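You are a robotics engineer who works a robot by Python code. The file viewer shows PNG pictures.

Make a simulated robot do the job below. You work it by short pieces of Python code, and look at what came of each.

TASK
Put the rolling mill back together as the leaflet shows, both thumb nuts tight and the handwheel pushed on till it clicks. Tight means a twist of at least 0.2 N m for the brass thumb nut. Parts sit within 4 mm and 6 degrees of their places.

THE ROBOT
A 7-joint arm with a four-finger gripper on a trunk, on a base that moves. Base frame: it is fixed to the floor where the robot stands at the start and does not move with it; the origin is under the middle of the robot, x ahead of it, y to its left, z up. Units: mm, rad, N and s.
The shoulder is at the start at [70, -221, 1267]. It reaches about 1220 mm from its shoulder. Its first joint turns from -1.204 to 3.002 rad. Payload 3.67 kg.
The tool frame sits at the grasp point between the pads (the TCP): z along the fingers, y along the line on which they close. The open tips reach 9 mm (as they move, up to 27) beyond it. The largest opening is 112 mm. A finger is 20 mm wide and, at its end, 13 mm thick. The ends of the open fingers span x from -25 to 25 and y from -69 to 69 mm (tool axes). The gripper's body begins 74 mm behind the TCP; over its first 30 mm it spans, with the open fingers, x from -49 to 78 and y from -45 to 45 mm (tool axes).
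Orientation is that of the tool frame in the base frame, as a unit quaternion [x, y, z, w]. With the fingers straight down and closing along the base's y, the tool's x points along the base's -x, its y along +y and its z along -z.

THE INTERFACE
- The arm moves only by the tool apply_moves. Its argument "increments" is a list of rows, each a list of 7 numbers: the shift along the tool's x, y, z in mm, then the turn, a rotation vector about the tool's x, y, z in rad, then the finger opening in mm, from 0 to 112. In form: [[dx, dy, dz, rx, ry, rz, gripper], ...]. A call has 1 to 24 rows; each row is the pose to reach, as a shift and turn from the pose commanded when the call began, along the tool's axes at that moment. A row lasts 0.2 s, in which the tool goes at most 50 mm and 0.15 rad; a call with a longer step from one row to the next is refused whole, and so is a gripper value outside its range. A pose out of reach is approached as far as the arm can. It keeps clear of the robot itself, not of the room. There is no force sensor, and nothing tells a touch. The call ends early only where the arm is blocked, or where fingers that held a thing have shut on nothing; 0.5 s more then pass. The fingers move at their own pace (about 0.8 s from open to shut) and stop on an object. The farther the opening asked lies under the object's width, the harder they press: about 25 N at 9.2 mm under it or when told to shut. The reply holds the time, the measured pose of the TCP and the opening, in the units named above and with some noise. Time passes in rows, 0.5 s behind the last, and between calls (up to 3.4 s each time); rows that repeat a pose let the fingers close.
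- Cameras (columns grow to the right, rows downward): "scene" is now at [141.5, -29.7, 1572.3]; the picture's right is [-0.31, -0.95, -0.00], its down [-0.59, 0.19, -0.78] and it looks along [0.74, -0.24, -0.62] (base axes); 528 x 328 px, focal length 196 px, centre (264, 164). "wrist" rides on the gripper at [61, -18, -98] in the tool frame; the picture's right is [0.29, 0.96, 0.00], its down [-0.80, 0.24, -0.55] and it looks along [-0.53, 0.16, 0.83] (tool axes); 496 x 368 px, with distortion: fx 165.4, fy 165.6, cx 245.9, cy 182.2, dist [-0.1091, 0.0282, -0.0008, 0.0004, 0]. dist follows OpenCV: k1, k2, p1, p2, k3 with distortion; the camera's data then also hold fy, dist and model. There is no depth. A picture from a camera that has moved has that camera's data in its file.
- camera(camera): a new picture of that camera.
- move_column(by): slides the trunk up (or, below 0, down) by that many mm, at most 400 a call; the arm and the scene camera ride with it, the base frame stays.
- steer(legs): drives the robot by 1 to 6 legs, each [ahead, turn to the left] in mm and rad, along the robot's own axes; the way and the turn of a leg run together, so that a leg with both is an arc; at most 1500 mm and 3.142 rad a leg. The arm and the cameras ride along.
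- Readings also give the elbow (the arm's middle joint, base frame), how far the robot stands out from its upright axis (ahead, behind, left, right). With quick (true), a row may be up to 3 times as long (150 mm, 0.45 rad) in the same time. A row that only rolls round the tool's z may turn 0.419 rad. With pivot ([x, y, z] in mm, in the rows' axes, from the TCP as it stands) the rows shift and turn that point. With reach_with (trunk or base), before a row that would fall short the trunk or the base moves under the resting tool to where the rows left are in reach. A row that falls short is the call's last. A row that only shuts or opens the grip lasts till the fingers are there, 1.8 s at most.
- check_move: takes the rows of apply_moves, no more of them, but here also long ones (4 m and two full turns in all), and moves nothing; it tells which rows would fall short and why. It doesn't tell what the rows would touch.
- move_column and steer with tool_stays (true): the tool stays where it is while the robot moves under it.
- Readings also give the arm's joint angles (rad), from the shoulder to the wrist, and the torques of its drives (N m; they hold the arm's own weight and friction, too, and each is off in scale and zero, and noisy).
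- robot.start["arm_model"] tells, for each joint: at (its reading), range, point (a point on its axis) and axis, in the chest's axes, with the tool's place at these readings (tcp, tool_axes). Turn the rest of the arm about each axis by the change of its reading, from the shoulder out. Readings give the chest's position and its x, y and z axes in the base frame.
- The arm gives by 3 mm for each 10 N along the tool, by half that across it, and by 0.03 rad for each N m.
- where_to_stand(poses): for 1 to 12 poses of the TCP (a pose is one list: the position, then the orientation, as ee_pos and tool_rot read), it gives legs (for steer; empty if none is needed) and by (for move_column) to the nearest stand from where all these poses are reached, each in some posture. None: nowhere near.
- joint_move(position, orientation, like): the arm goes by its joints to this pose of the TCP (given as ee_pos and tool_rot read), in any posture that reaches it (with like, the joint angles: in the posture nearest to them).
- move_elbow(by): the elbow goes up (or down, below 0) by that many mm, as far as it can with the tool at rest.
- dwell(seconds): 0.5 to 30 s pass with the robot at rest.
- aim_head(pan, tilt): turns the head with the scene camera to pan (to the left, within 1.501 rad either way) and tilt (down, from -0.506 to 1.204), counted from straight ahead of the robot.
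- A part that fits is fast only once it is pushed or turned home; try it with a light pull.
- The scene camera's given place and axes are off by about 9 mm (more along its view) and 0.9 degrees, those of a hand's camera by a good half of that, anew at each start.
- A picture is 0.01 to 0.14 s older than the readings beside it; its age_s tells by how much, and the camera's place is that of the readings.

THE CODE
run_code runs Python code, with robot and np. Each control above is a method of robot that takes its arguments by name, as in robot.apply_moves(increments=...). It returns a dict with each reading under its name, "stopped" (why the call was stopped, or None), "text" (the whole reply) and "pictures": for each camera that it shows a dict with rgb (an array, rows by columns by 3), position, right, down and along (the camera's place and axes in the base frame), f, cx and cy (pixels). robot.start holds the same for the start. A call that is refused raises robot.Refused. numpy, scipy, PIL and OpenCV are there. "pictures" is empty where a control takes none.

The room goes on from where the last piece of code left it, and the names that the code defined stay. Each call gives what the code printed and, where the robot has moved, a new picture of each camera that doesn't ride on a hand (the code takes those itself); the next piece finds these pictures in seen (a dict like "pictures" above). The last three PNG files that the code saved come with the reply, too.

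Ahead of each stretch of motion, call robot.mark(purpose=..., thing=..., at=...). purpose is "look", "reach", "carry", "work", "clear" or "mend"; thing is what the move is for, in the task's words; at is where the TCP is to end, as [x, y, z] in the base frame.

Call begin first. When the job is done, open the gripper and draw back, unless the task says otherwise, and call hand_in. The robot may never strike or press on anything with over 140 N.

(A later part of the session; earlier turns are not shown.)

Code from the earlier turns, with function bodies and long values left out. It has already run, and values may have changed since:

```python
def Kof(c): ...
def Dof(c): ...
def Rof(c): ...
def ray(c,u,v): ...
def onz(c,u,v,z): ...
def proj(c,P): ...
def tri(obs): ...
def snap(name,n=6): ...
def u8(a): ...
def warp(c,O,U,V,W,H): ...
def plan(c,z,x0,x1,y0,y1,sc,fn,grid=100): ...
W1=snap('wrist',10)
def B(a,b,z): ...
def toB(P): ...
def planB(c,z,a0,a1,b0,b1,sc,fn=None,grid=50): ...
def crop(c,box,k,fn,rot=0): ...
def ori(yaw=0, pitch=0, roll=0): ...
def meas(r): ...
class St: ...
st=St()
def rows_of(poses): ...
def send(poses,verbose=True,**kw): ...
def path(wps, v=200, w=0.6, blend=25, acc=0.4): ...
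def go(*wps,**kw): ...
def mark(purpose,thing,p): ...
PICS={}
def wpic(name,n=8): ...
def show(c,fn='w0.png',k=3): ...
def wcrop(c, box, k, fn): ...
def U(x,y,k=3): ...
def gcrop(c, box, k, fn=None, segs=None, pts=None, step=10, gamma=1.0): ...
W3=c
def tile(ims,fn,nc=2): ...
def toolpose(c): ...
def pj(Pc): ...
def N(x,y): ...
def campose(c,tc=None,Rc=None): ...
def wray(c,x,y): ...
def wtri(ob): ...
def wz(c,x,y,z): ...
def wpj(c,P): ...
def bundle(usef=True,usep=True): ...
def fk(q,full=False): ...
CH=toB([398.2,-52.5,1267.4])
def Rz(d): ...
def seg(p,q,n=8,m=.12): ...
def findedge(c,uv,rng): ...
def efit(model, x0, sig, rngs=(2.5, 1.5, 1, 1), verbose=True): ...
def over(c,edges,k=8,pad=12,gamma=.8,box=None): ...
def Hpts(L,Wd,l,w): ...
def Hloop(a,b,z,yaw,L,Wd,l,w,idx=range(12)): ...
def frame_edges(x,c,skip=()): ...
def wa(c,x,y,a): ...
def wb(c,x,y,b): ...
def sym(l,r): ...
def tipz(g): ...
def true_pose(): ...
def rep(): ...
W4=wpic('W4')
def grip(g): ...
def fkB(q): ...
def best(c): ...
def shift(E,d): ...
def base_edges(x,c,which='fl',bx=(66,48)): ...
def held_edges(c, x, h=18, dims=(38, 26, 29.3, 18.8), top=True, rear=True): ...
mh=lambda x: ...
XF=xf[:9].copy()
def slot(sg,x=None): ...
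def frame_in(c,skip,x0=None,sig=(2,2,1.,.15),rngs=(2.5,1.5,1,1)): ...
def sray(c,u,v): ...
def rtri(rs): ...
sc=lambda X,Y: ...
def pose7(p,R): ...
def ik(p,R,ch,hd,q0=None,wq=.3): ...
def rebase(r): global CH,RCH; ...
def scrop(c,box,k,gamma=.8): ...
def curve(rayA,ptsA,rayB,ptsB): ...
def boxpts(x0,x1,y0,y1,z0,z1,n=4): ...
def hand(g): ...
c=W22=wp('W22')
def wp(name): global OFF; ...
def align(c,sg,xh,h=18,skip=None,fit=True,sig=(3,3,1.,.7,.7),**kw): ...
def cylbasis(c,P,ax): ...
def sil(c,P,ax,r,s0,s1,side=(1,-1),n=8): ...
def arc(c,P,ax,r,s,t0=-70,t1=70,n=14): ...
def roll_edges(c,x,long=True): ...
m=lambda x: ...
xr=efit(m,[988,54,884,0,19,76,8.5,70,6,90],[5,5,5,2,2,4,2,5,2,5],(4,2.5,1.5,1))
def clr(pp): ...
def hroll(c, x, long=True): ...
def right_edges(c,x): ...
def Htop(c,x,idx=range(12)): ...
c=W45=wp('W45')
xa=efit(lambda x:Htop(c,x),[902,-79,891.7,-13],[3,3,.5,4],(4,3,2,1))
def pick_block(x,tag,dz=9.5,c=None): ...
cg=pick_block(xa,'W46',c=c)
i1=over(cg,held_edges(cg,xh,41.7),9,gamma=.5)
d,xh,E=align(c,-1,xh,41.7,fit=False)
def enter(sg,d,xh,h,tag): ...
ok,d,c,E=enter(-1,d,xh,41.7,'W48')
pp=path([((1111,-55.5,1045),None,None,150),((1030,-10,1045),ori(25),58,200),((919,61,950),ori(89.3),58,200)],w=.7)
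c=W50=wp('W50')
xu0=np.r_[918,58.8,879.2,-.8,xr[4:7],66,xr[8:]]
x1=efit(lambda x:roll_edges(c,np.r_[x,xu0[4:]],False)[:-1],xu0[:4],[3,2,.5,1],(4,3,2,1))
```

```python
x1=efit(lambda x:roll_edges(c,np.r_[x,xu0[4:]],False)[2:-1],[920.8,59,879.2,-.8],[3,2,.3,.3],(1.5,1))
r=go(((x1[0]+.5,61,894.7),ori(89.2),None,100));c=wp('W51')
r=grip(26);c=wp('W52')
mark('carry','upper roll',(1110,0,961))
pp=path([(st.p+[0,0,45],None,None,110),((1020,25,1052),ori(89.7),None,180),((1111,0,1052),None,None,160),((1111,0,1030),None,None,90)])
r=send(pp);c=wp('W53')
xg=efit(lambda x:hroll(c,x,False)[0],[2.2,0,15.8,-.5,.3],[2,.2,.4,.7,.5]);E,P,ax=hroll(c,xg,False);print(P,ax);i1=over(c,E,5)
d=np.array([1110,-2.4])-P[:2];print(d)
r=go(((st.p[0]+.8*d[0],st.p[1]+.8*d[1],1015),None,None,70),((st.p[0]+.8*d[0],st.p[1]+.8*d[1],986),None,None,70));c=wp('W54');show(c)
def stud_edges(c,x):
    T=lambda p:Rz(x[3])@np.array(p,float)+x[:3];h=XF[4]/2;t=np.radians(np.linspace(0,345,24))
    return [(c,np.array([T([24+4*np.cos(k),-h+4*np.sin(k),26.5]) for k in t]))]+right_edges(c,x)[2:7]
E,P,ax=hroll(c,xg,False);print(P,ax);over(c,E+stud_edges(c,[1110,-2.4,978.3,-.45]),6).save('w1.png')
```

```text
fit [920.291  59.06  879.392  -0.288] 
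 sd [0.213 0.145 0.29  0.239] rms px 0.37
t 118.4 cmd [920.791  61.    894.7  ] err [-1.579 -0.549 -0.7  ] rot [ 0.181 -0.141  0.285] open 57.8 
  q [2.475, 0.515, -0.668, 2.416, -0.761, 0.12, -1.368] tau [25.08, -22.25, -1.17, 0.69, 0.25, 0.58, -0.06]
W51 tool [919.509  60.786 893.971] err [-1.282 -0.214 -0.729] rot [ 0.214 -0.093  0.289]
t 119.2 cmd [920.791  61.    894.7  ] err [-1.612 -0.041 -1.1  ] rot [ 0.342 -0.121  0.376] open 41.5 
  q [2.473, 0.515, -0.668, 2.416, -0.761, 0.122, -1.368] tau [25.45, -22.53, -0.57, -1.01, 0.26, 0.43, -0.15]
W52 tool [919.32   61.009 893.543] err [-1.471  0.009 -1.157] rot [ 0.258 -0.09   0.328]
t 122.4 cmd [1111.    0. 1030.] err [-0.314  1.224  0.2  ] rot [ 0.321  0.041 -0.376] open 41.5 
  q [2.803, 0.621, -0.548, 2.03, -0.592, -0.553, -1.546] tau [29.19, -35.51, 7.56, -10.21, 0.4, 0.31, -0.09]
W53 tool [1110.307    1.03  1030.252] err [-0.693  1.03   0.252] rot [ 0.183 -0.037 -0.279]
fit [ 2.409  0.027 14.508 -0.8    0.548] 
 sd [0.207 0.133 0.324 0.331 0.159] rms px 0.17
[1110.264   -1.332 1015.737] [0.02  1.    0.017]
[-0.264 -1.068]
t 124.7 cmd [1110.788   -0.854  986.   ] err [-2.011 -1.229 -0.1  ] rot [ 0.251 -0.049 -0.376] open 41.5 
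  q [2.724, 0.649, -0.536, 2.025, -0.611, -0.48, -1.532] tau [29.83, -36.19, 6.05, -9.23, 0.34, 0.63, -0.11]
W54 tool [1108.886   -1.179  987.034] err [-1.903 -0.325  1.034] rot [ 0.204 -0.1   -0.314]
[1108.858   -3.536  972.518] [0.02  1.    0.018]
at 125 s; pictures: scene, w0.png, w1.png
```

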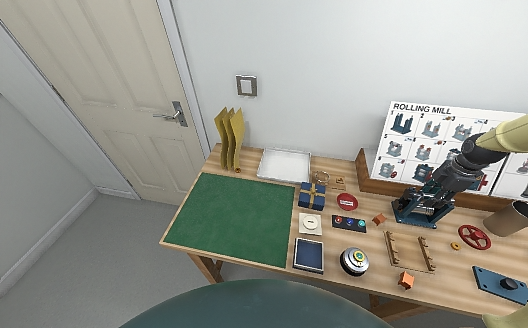

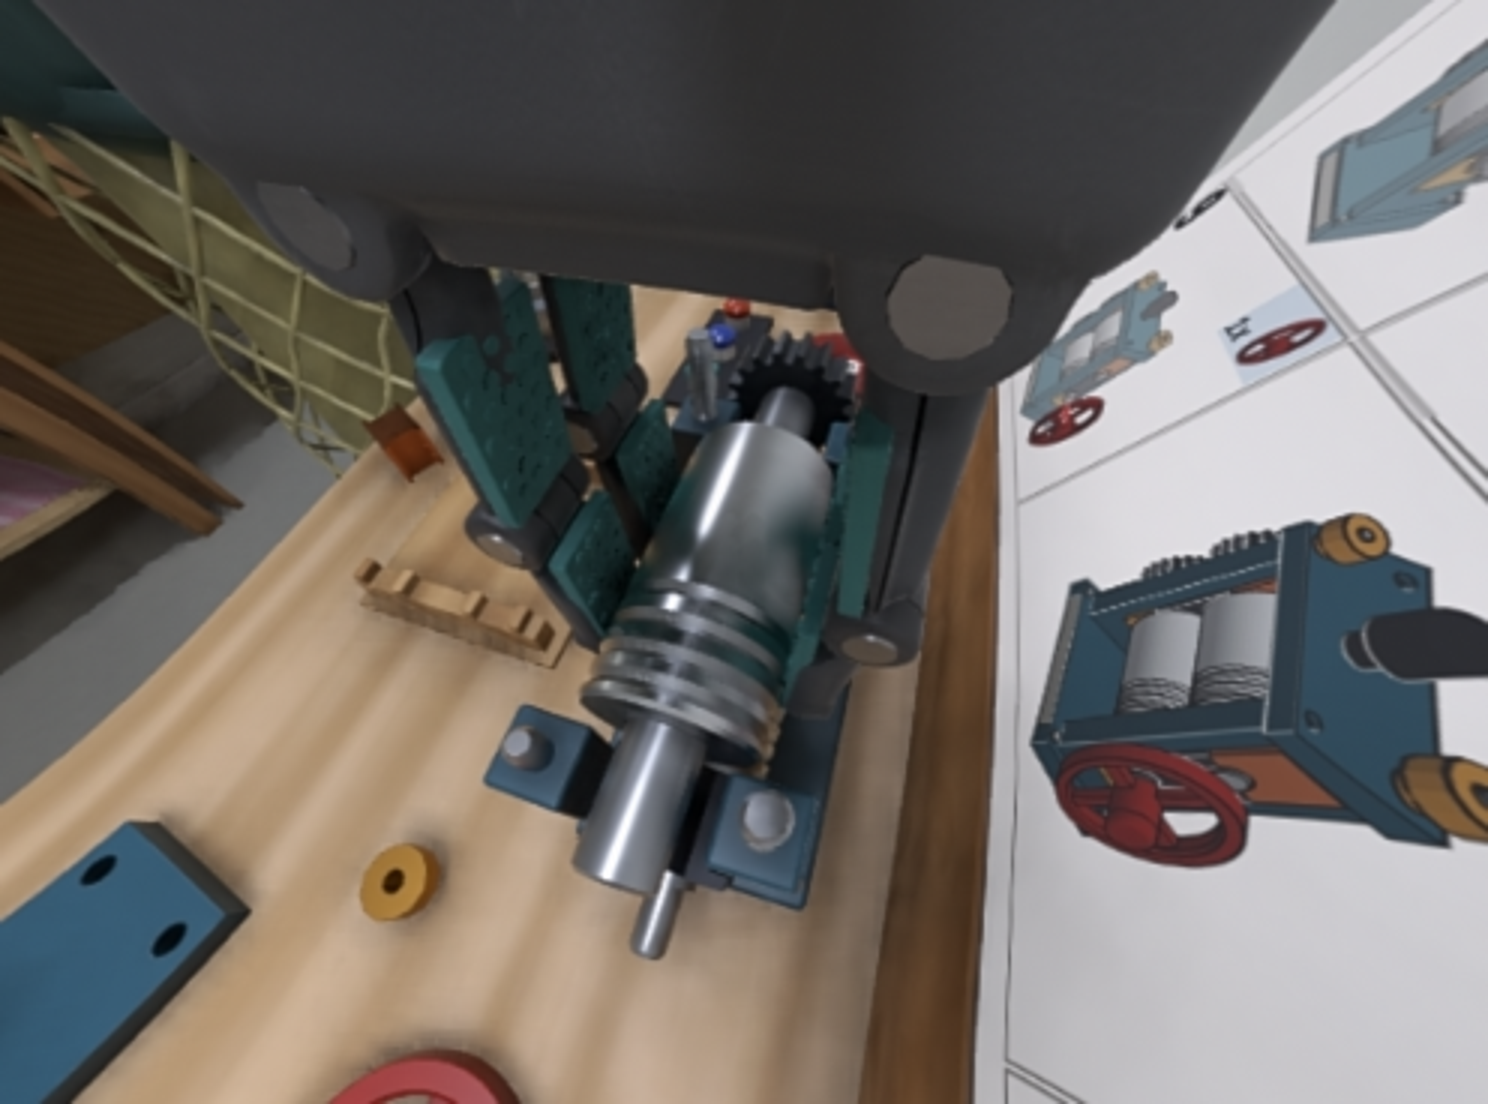

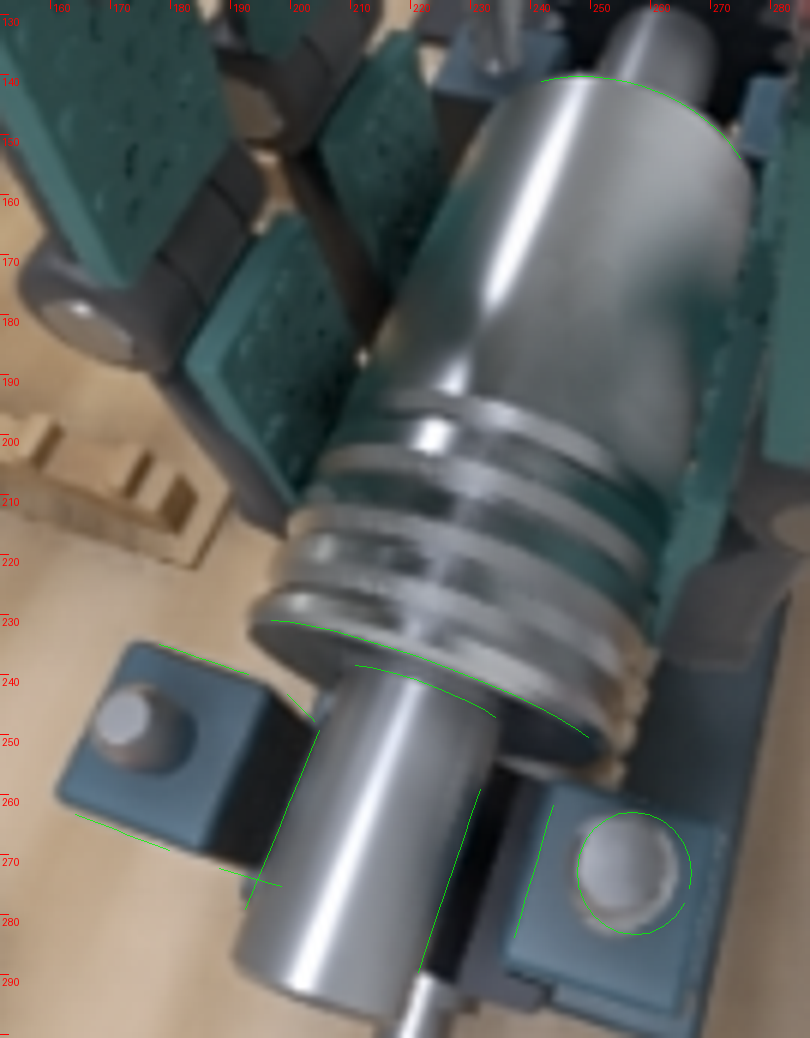

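```python
r=go((st.p+[.4,.9,-4],ori(90.1,0,-.5),None,20),(st.p+[.4,.9,-15],None,None,35));c=wp('W55');print(hroll(c,xg,False)[1:])
if abs(c['tool'][0][2]-st.p[2])<2.5:
    d=np.array([1109.6,-2.3])-hroll(c,xg)[1][:2];print(d)
    r=go(((st.p[0]+.5*d[0],st.p[1]+.5*d[1],957.3),None,None,25));c=wp('W56');print(hroll(c,xg)[1:]);show(c)
    x=efit(lambda x:hroll(c,x,False)[0][:3],xg,[2,.2,2,2,.5]);print(hroll(c,x)[1:])
```

```text
t 126.0 cmd [1111.188    0.046  971.   ] err [-0.632  1.661  1.3  ] rot [ 0.018 -0.065 -0.203] open 41.5 
  q [2.683, 0.646, -0.524, 2.023, -0.621, -0.449, -1.522] tau [31.34, -34.68, 6.87, -8.13, 0.32, 0.33, -0.04]
W55 tool [1110.474    1.048  972.734] err [-0.714  1.002  1.734] rot [ 0.014 -0.074 -0.186]
(array([1110.461,   -1.484,  958.247]), array([0.011, 1.   , 0.005]))
[-0.861 -0.816]
t 127.1 cmd [1110.758   -0.362  957.3  ] err [-2.698  0.571  2.1  ] rot [ 0.43  -0.092 -0.293] open 41.5 
  q [2.66, 0.66, -0.518, 2.019, -0.625, -0.429, -1.518] tau [29.85, -34.36, 5.19, -7.11, 0.21, 0.15, -0.2]
W56 tool [1109.359    0.395  959.441] err [-1.399  0.757  2.141] rot [ 0.4   -0.114 -0.377]
(array([1109.348,   -2.039,  944.937]), array([0.014, 1.   , 0.012]))
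fit [ 2.662 -0.149 13.963  0.207  0.182] 
 sd [1.156 0.196 0.819 0.962 0.235] rms px 0.13
(array([1109.522,   -2.292,  945.483]), array([ 0.008,  1.   , -0.005]))
at 127 s; pictures: scene, w0.png
```

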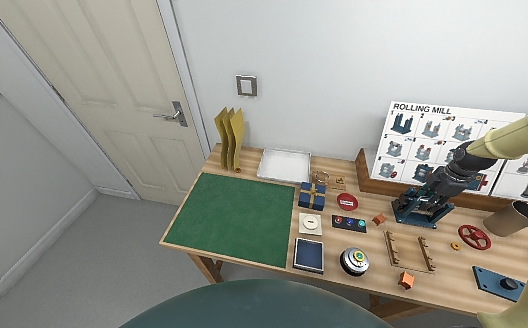

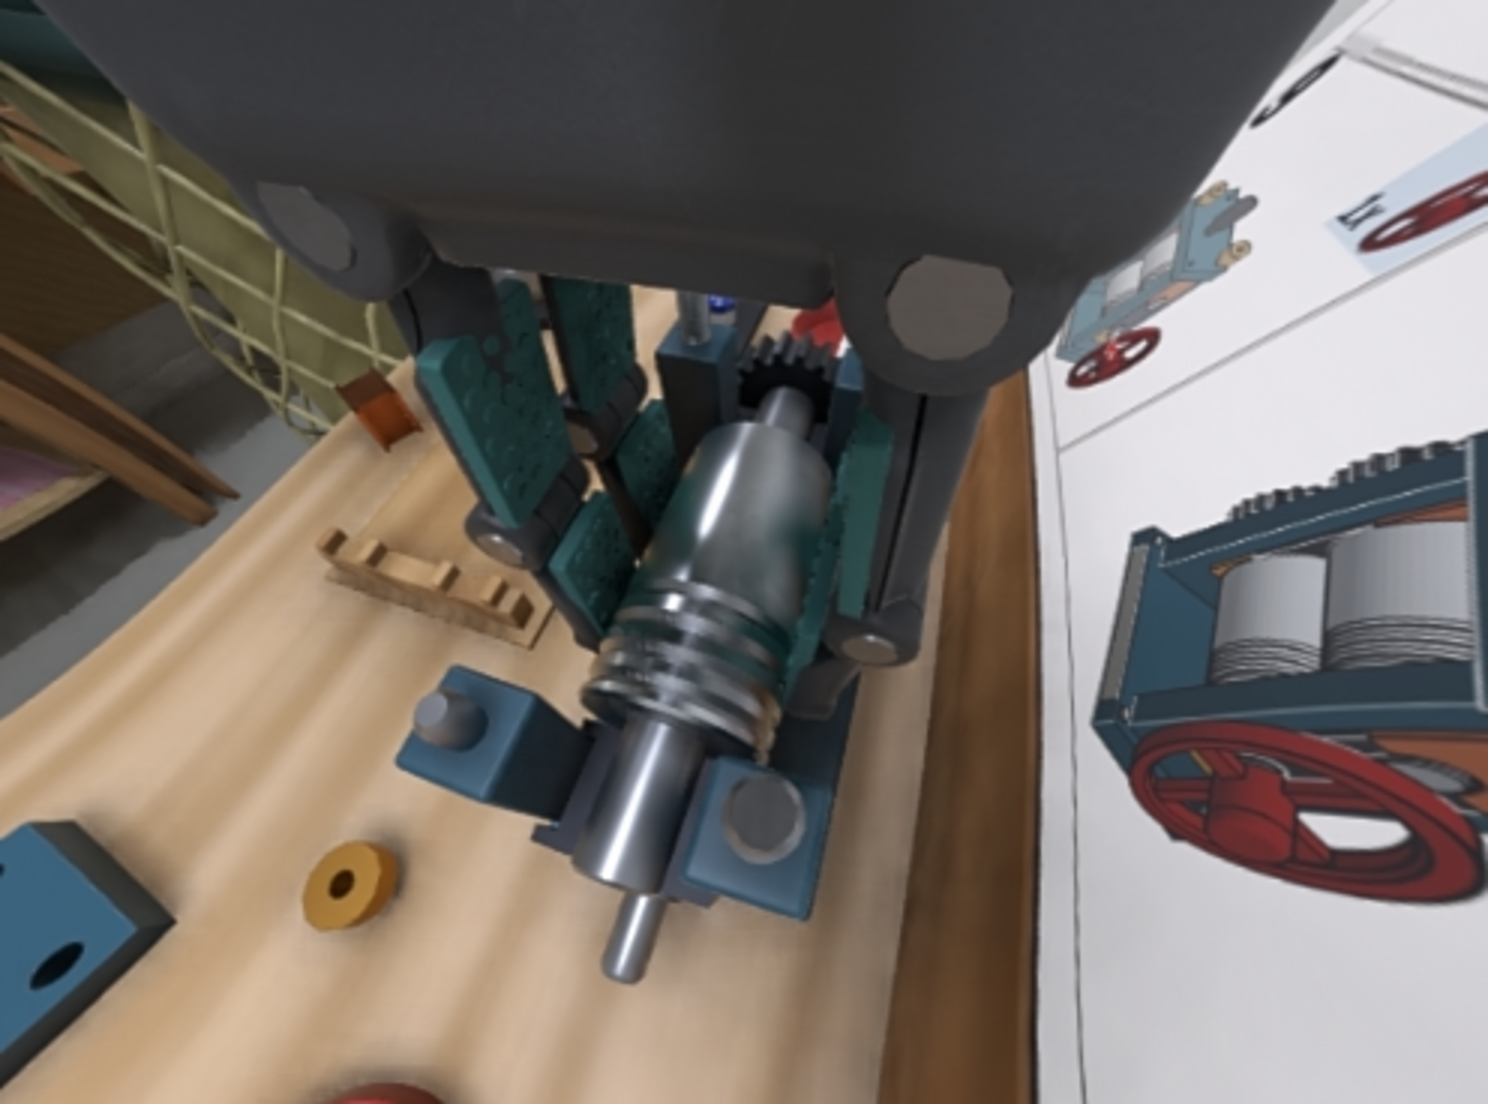

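```python
mark('clear','upper roll',(1110.5,0,1045))
r=grip(52);c=wp('W57');x=efit(lambda x:hroll(c,x,False)[0][:3],xg,[2,2,2,2,.5]);print(hroll(c,x)[1:])
W49=PICS['W49']
tile([gcrop(W50,(335,170,392,222),10),gcrop(W49,(50,198,116,246),9),gcrop(W45,(35,222,118,285),7),gcrop(W4,(60,125,135,188),8)],'w0.png')
for xy in((1057,547),(1094,531),(1156,598),(1118,624)): print(wz(W50,*N(*xy),882))
```

```text
t 128.4 cmd [1110.758   -0.362  957.3  ] err [-2.524  0.307  1.5  ] rot [-0.051 -0.154  0.21 ] open 51.8 
  q [2.653, 0.654, -0.518, 2.019, -0.632, -0.422, -1.52] tau [26.07, -30.53, 5.47, -6.58, 0.22, 0.55, -0.08]
W57 tool [1109.26    -0.037  958.48 ] err [-1.498  0.325  1.18 ] rot [-0.114 -0.208  0.225]
fit [ 3.111 -0.915 12.001 -0.473  0.562] 
 sd [1.366 0.247 0.958 0.964 0.253] rms px 0.21
(array([1110.236,   -3.271,  946.516]), array([ 0.004,  1.   , -0.002]))
[1034.658  142.949  882.   ]
[1051.936  156.679  882.   ]
[1074.535  129.079  882.   ]
[1056.803  112.493  882.   ]
at 128 s; pictures: scene, w0.png
```

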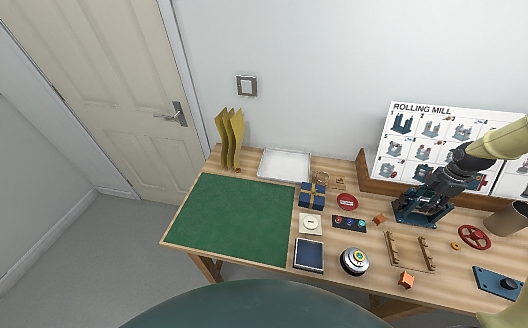

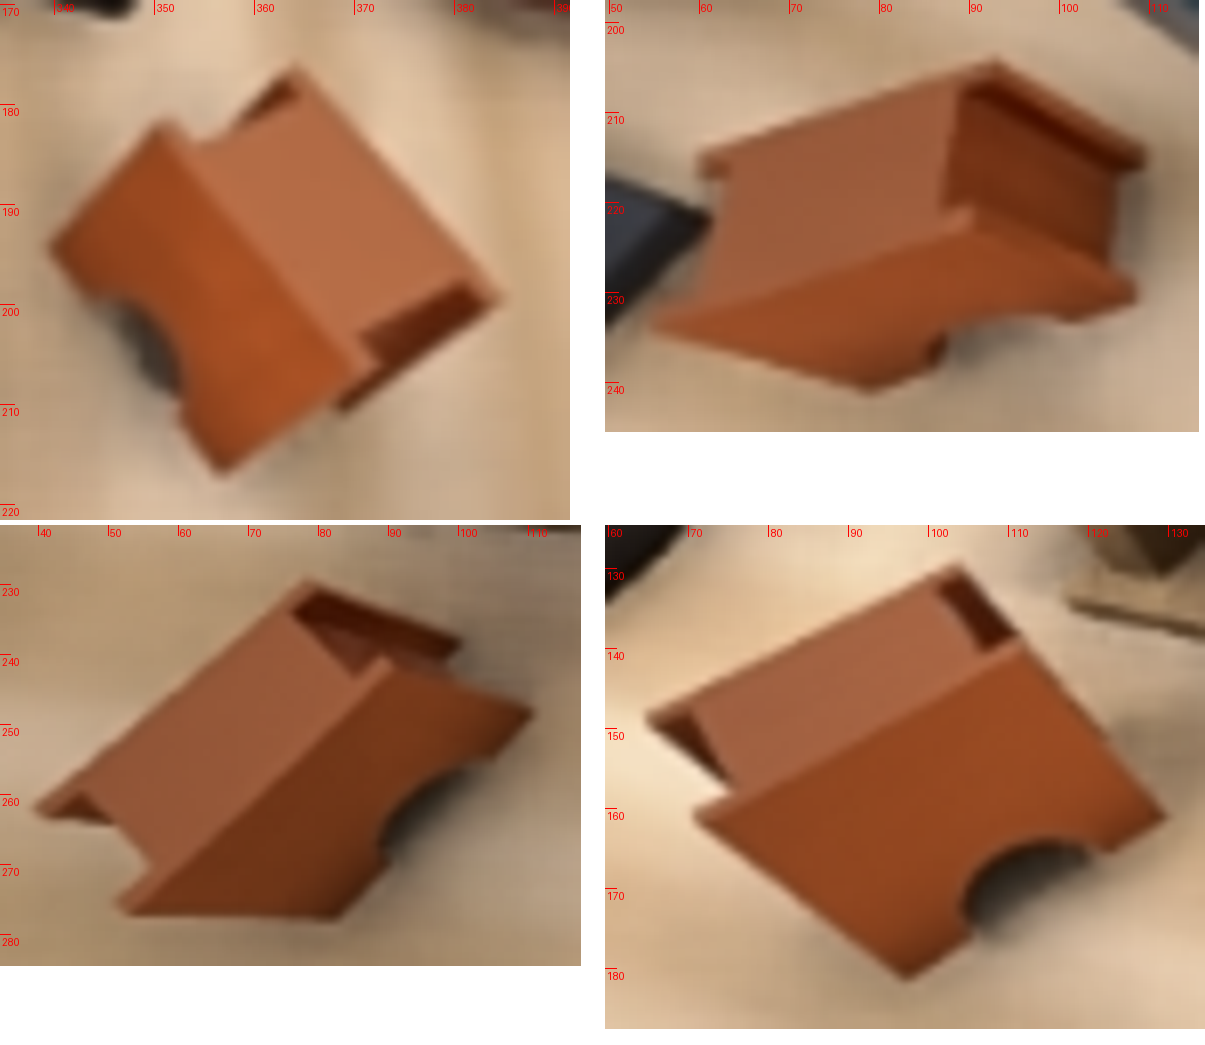

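```python
xc1=efit(lambda x:Htop(W50,x)+Htop(W49,x)+Htop(W22,x),[1054.5,135.3,882,-54],[3,3,2,4],(3,2,1))
xc2=efit(lambda x:Htop(W45,x)+Htop(W4,x)+Htop(W3,x)+Htop(W1,x),[849.5,94,882,-25],[3,3,2,5],(4,3,2,1))
tile([over(cc,Htop(cc,xc2),6) for cc in(W45,W4,W3,W1)],'w2.png')
mark('reach','first copper block',(xc1[0],xc1[1],893))
pp=path([((1110.5,0,1045),None,None,150),((1075,90,1050),ori(10),44,150),((xc1[0],xc1[1],1020),ori(-35),None,150),((xc1[0]+1,xc1[1],945),ori(xc1[3]),None,120)],w=.73);print(clr(pp),robot.check_move(increments=rows_of(pp[:24]))['text'])
r=send(pp);c=wp('W58');show(c,'w0.png',2)
xa=efit(lambda x:Htop(c,x),xc1,[3,3,.5,4],(3,2,1));over(c,Htop(c,xa),10).save('w1.png')
```

```text
fit [1055.766  138.248  878.18   -52.227] 
 sd [0.088 0.146 0.16  0.277] rms px 0.28
fit [851.364  98.392 879.246 -27.031] 
 sd [0.06  0.134 0.105 0.229] rms px 0.34
[15, 17, 20, 23, 19, 14, 15, 16, 20, 27, 21, 18, 18, 18, 18, 21, 25, 34, 38, 41, 44, 46, 44, 42] every row is in reach
t 133.7 cmd [1056.766  138.248  945.   ] err [-2.747  1.32   2.1  ] rot [ 0.144 -0.29  -0.333] open 43.6 
  q [2.463, 0.262, -0.48, 2.26, 0.607, -0.199, 0.04] tau [33.03, -16.39, -0.22, -4.11, 0.28, 0.52, -0.17]
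W58 tool [1053.884  139.476  947.341] err [-2.883  1.229  2.341] rot [ 0.071 -0.294 -0.285]
fit [1055.308  136.807  878.643  -52.674] 
 sd [0.223 0.157 0.587 0.396] rms px 0.29
at 134 s; pictures: scene, w2.png, w0.png, w1.png
```

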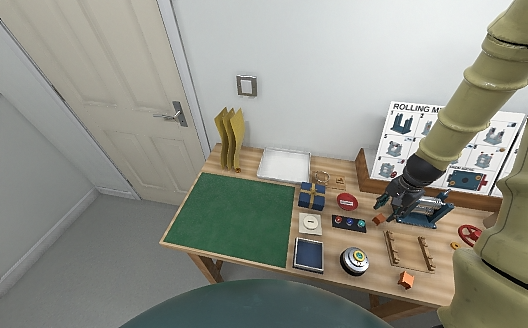

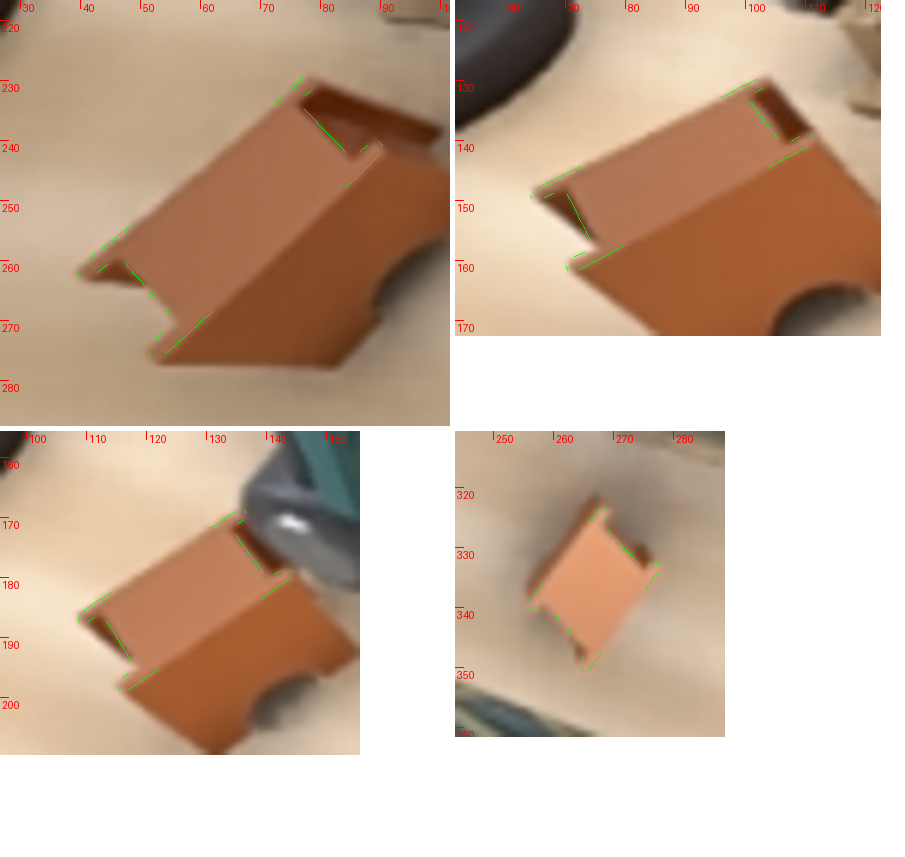

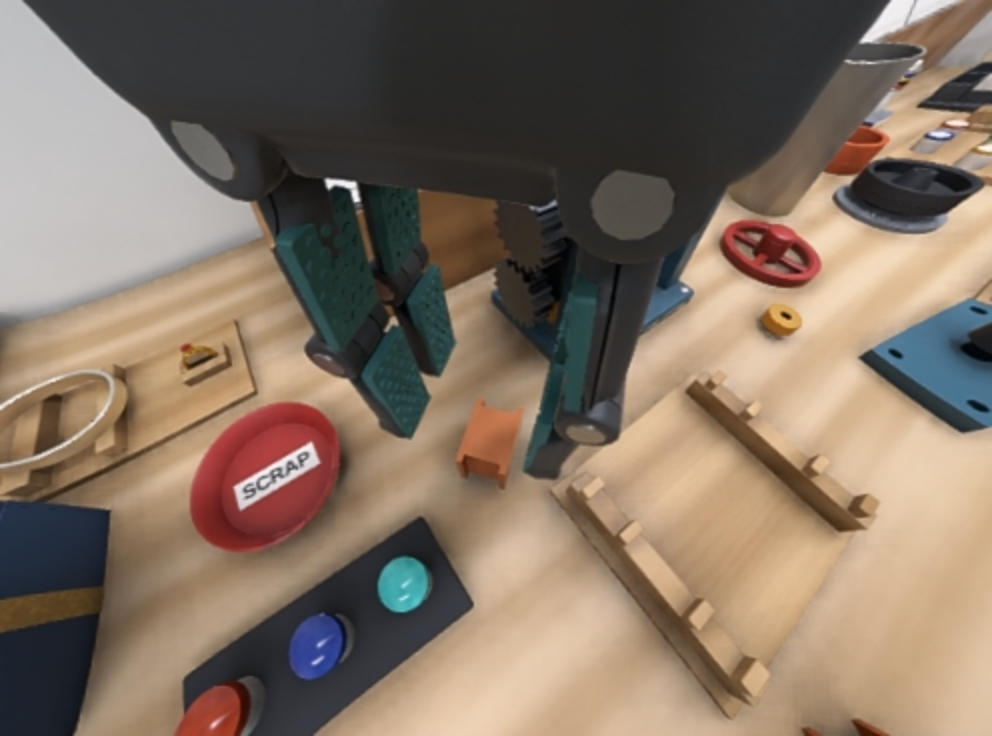

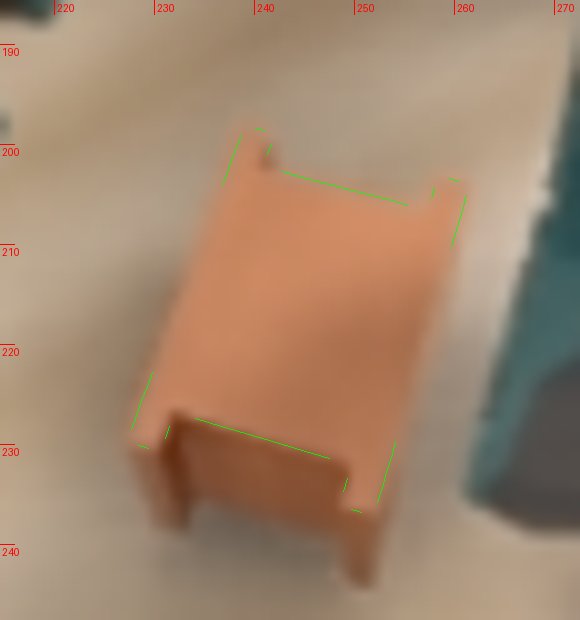

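```python
xa[2]=879;cg=pick_block(xa,'W59',dz=17.3,c=c)
xh=efit(lambda x:held_edges(cg,x[:5],x[5],top=False),[0,-.1,879-cg['tool'][0][2],0.2,0.2,29],(3,.15,.8,.5,.3,1));hC=xh[5];xh=xh[:5];i1=over(cg,held_edges(cg,xh,hC,top=False),9)
mark('carry','first copper block',(1110,50,995))
r=go((st.p+[0,0,70],None,None,130),((1075,110,1060),ori(-15),None,160),((1110.5,50,1062),ori(-.45),None,150),((1110.5,50,1046),None,None,70))
c=wp('W60');d,xh,E=align(c,1,xh,hC,fit=False);tile([i1,over(c,held_edges(c,xh,hC,top=False),9)],'w1.png');over(c,E,7).save('w0.png')
```

```text
t 135.3 cmd [1057.614  135.824  895.6  ] err [-2.294  0.055  1.4  ] rot [ 0.034 -0.254 -0.139] open 43.6 
  q [2.379, 0.349, -0.426, 2.225, 0.607, -0.112, 0.03] tau [33.53, -15.93, 0.32, -2.95, 0.26, 0.6, -0.11]
W59a tool [1055.851  135.91   897.057] err [-1.764  0.086  1.457] rot [ 0.09  -0.211 -0.158]
t 135.8 cmd [1057.614  135.824  895.6  ] err [-2.12  -0.209  1.9  ] rot [ 0.034 -0.254 -0.139] open 25.8 
  q [2.379, 0.347, -0.428, 2.224, 0.607, -0.113, 0.03] tau [33.42, -16.99, 0.71, -2.71, 0.49, 0.43, -0.1]
W59b tool [1056.134  135.335  897.564] err [-1.48  -0.488  1.964] rot [ 0.028 -0.211 -0.154]
fit [ -1.992   0.104 -17.965   0.606   0.264  29.704] 
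 sd [0.255 0.197 0.52  0.388 0.265 0.63 ] rms px 0.24
t 139.1 cmd [1110.5   50.  1046. ] err [-1.857 -1.388  0.9  ] rot [0.099 0.128 0.174] open 25.8 
  q [2.641, 0.318, -0.607, 2.084, 0.112, -0.476, -0.517] tau [30.67, -22.37, 0.81, -8.59, 0.35, 0.48, -0.11]
W60 tool [1109.027   49.669 1047.146] err [-1.473 -0.331  1.146] rot [ 0.145 -0.006  0.177]
fit [1110.129   -2.205  978.182   -0.519] 
 sd [0.084 0.097 0.266 0.073] rms px 0.34
slot - block bottom [  3.702   0.374 -21.295] block rot [0.145 0.259 0.333]
at 139 s; pictures: scene, w1.png, w0.png
```

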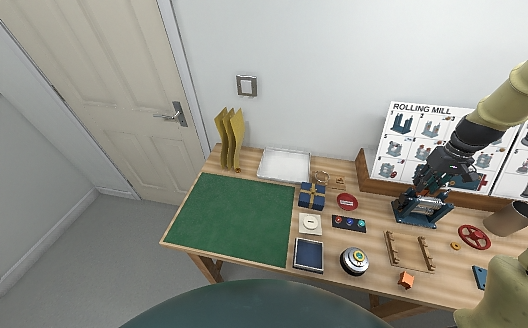

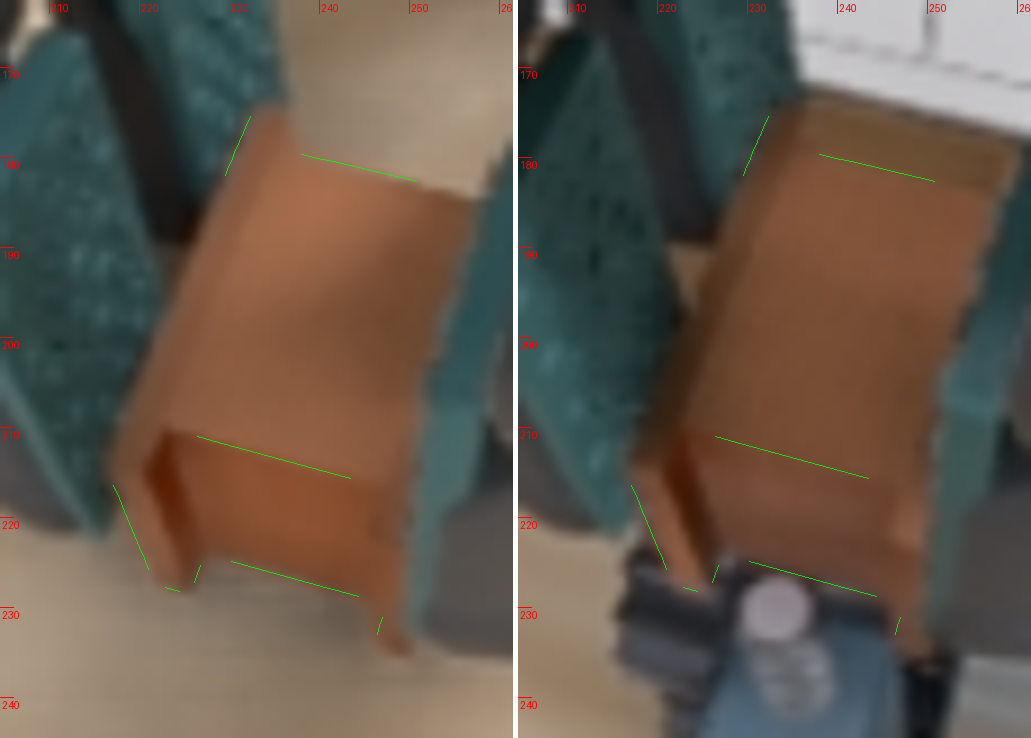

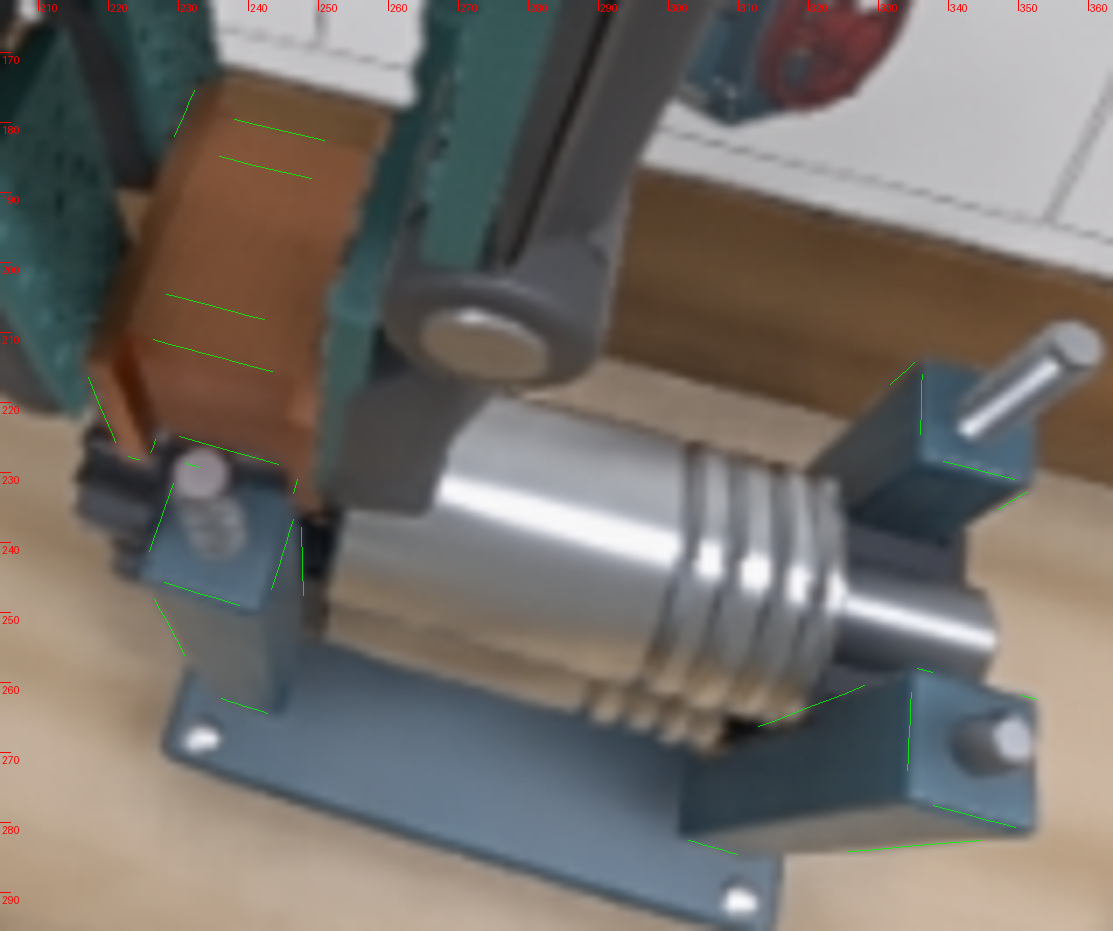

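```python
xh[1]=-.05
ok,d,c,E=enter(1,d*[1.15,1,1],xh,hC,'W61');over(c,E,6).save('w0.png');print(ok)
if ok:
    r=go((st.p+[d[0],d[1],-8],None,None,40),(st.p+[d[0],d[1],d[2]-31],None,None,40));c=wp('W62');d,_,E=align(c,1,xh,hC,fit=False);show(c,'w1.png',3)
```

```text
t 140.5 cmd [1113.693   50.28  1028.205] err [-0.499  0.276  1.695] rot [-0.015  0.114  0.174] open 25.8 
  q [2.609, 0.335, -0.593, 2.077, 0.113, -0.45, -0.515] tau [30.21, -21.95, 0.7, -8.4, 0.43, 0.65, -0.25]
W61a0 tool [1112.416   49.918 1029.349] err [-1.278 -0.362  1.144] rot [0.022 0.108 0.181]
fit [1109.459   -2.876  978.83    -0.554] 
 sd [0.08  0.106 0.254 0.072] rms px 0.42
slot - block bottom [-0.23  -0.291 -2.853] block rot [0.022 0.372 0.336]
t 141.4 cmd [1113.555   50.106 1019.351] err [-0.469 -0.303  0.849] rot [0.099 0.128 0.174] open 25.8 
  q [2.595, 0.346, -0.588, 2.075, 0.113, -0.436, -0.515] tau [31.4, -22.91, -0.7, -7.42, 0.21, 0.84, -0.21]
W61b tool [1112.521   49.885 1020.098] err [-1.034 -0.221  0.747] rot [0.127 0.116 0.124]
fit [1109.666   -2.605  977.376   -0.487] 
 sd [0.073 0.085 0.201 0.064] rms px 0.35
slot - block bottom [-0.183 -0.075  4.942] block rot [0.126 0.38  0.28 ]
True
t 142.8 cmd [1113.372   50.031  993.294] err [-0.642  0.712  1.606] rot [-0.015  0.114  0.174] open 25.8 
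  q [2.553, 0.372, -0.569, 2.07, 0.113, -0.393, -0.515] tau [31.69, -22.53, 1.17, -6.73, 0.69, 0.48, -0.14]
W62 tool [1112.758   50.424  994.431] err [-0.614  0.393  1.137] rot [0.012 0.121 0.199]
fit [1109.776   -2.208  977.629   -0.37 ] 
 sd [0.063 0.081 0.151 0.058] rms px 0.41
slot - block bottom [-0.413 -0.118 30.863] block rot [0.012 0.385 0.355]
at 143 s; pictures: scene, w0.png, w1.png
```

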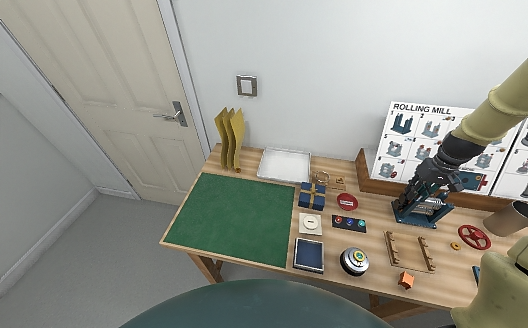

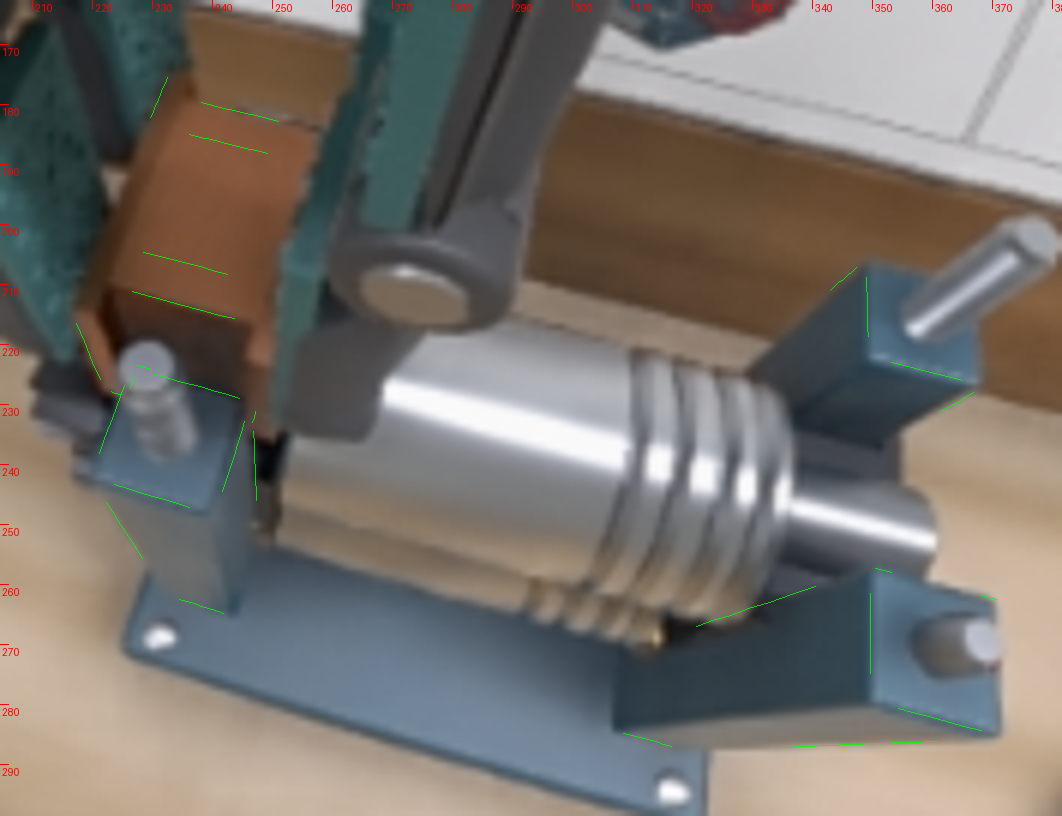

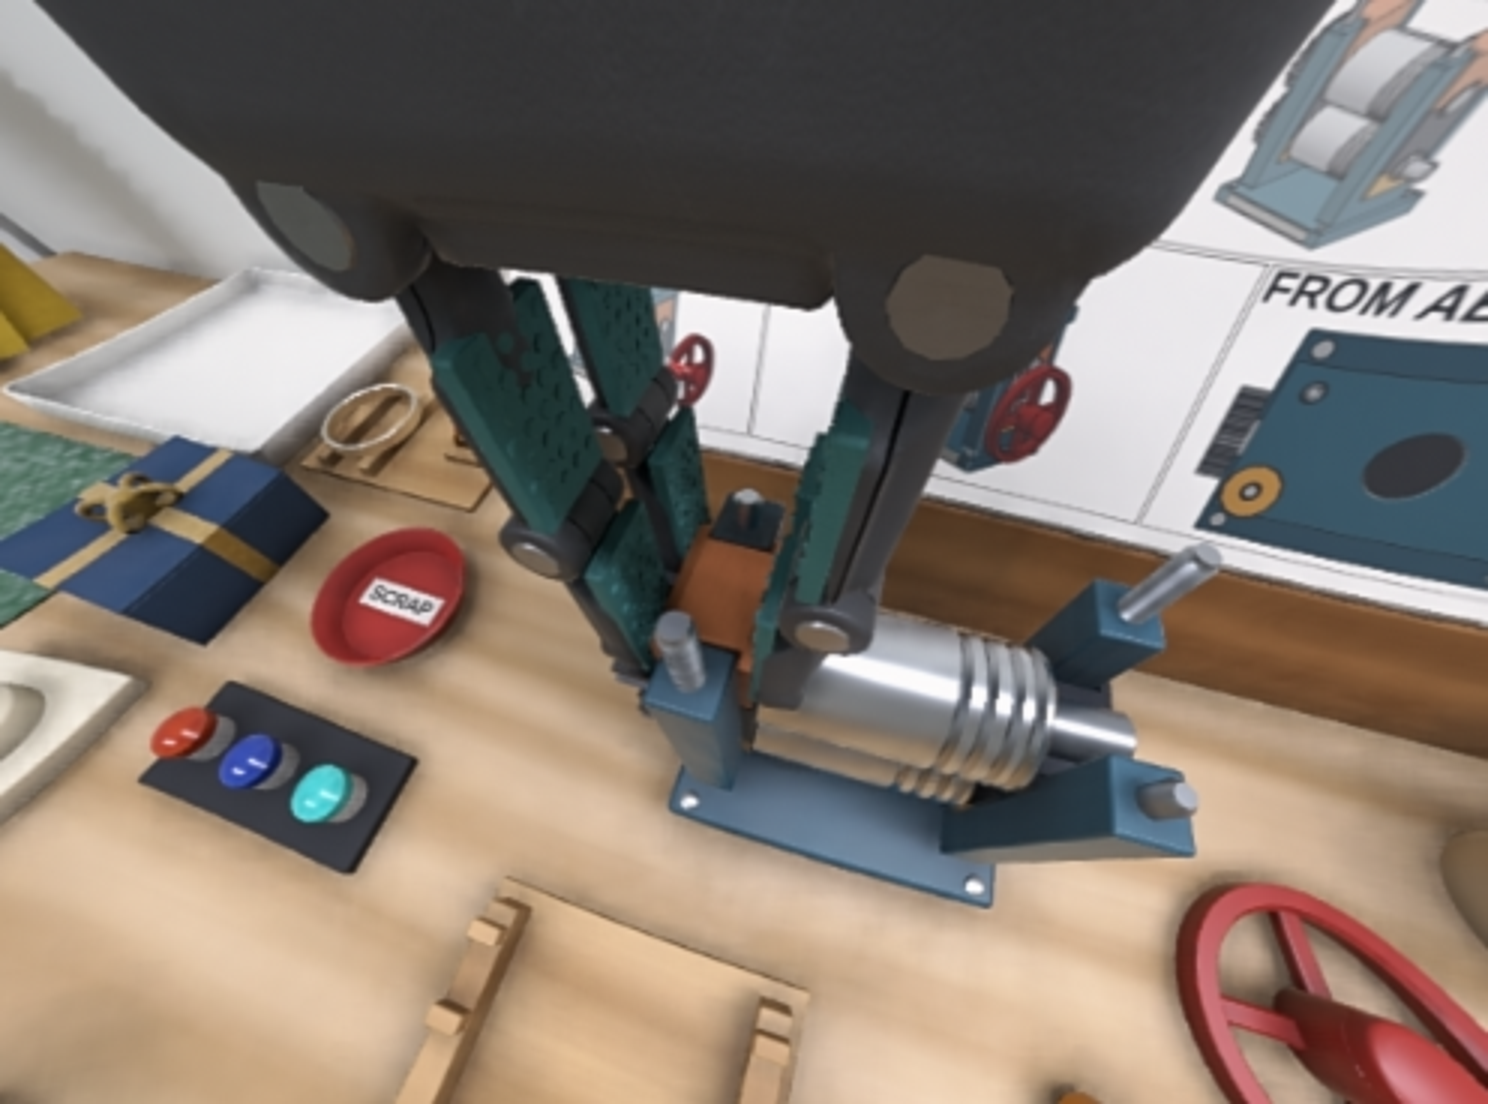

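```python
mark('clear','first copper block',(1113,50,1045))
r=grip(36);c=wp('W63');gcrop(c,(200,150,290,250),8,'w1.png')
pp=path([((1113,50,1048),None,None,150),((1030,62,1045),ori(-8),44,220),((852.5,98.4,945),ori(-27),44,220)]);print(clr(pp))
print(robot.check_move(increments=rows_of(pp+[(np.array([852.5,98.4,895]),ori(-27),44)]))['text'])
```

```text
t 143.4 cmd [1113.372   50.031  993.294] err [-0.353  0.789  1.606] rot [ 0.172 -0.44   0.174] open 35.7 
  q [2.557, 0.375, -0.569, 2.073, 0.113, -0.384, -0.517] tau [30.72, -21.56, 0.48, -6.48, 0.26, 0.66, -0.19]
W63 tool [1113.176   50.306  994.85 ] err [-0.196  0.274  1.556] rot [ 0.069 -0.358  0.181]
[9, 18, 22, 23, 37, 64, 95, 130, 153, 170, 176]
would fall short: row 9, 10, 11, 12 (row 9: joint 4 at its end (1 is at the shoulder); short by 28.0 mm and 0.035 rad; the last pose is in reach with the trunk moved by 100.0 mm; with reach_with the robot looks for a place from which the rows are in reach)
at 143 s; pictures: scene, w1.png
```

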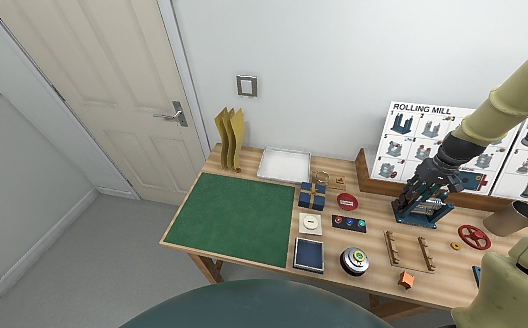

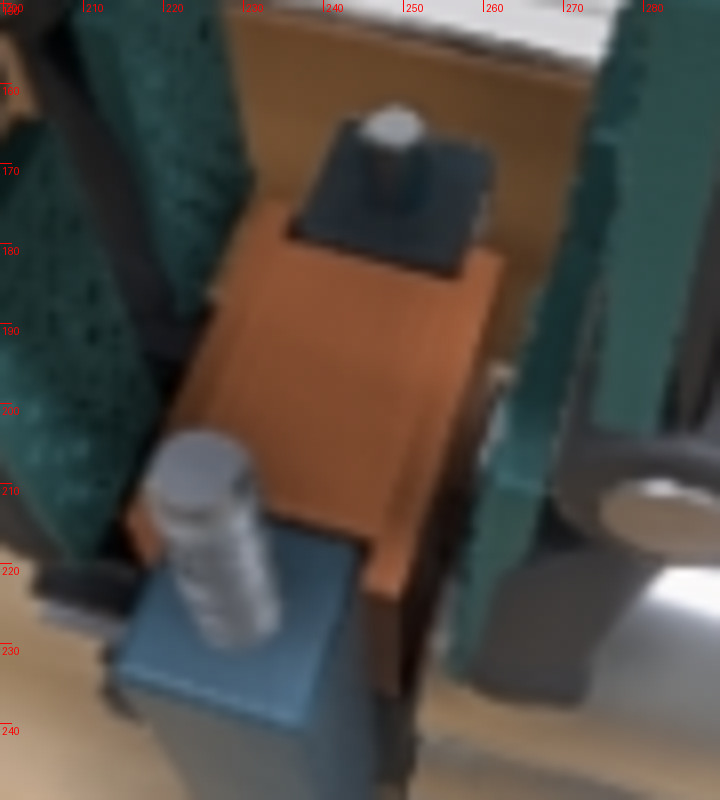

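```python
mark('clear','first copper block',(1113,50,1104))
r=robot.move_column(by=110);print(r['text'])
dz=-714-r['trunk travel left (down, up)'][0];print(dz);CH=CH+[0,0,dz];st.p=st.p+[0,0,dz];st.r=r;c=wp('W64')
mark('reach','second copper block',(851.4,98.4,897))
pp=path([((930,85,1020),ori(-22),44,220),((852.5,98.4,945),ori(-27),44,180)]);print(clr(pp))
t=robot.check_move(increments=rows_of(pp+[(np.array([852.5,98.4,895]),ori(-27),44)]))['text'];print(t)
if 'every' in t:
    r=send(pp);c=wp('W65');show(c,'w0.png',2)
    xa=efit(lambda x:Htop(c,x),np.r_[xc2[:2],879.7,xc2[3]],[3,3,.5,4],(3,2,1));over(c,Htop(c,xa),10).save('w1.png')
```

```text
clock: 145.3
ee_pos: [1088.1, -239.4, 1104.4]
tool_rot: [0.132, 0.991, 0.001, 0.003]
opening: 35.9
joint angles: [2.552, 0.368, -0.572, 2.073, 0.145, -0.384, -0.545]
joint torques: [31.36, -22.79, -0.28, -6.72, 0.34, 0.54, -0.04]
elbow: [933.1, -88.6, 1757.4]
trunk travel left (down, up): [-824.0, 16.0]
robot x, y, heading: [574.8, 343.7, -0.008]
stands out: [586.0, 280.0, 300.0, 647.0]
chest position: [576.5, 340.5, 1376.6]
chest axes: [[1.0, -0.0097, -0.0004], [0.0097, 1.0, 0.0009], [0.0004, -0.0009, 1.0]]
head pan, tilt: [-0.052, 0.799]
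110.0
W64 tool [1113.468   50.565 1104.198] err [0.095 0.533 0.904] rot [ 0.133 -0.412  0.216]
[70, 57, 47, 70, 96, 123, 149, 163, 172, 176]
every row is in reach
t 147.7 cmd [852.5  98.4 945. ] err [-2.106  0.539 -0.4  ] rot [-0.024 -0.228  0.068] open 43.9 
  q [2.417, 0.77, -0.571, 2.512, 0.218, 0.384, -0.4] tau [21.31, -24.6, 2.28, 4.56, 0.44, 0.4, -0.12]
W65 tool [850.507  99.329 944.461] err [-1.993  0.929 -0.539] rot [-0.13  -0.158  0.072]
fit [850.185  98.018 879.677 -27.322] 
 sd [0.182 0.097 0.421 0.321] rms px 0.22
at 148 s; pictures: scene, w0.png, w1.png
```

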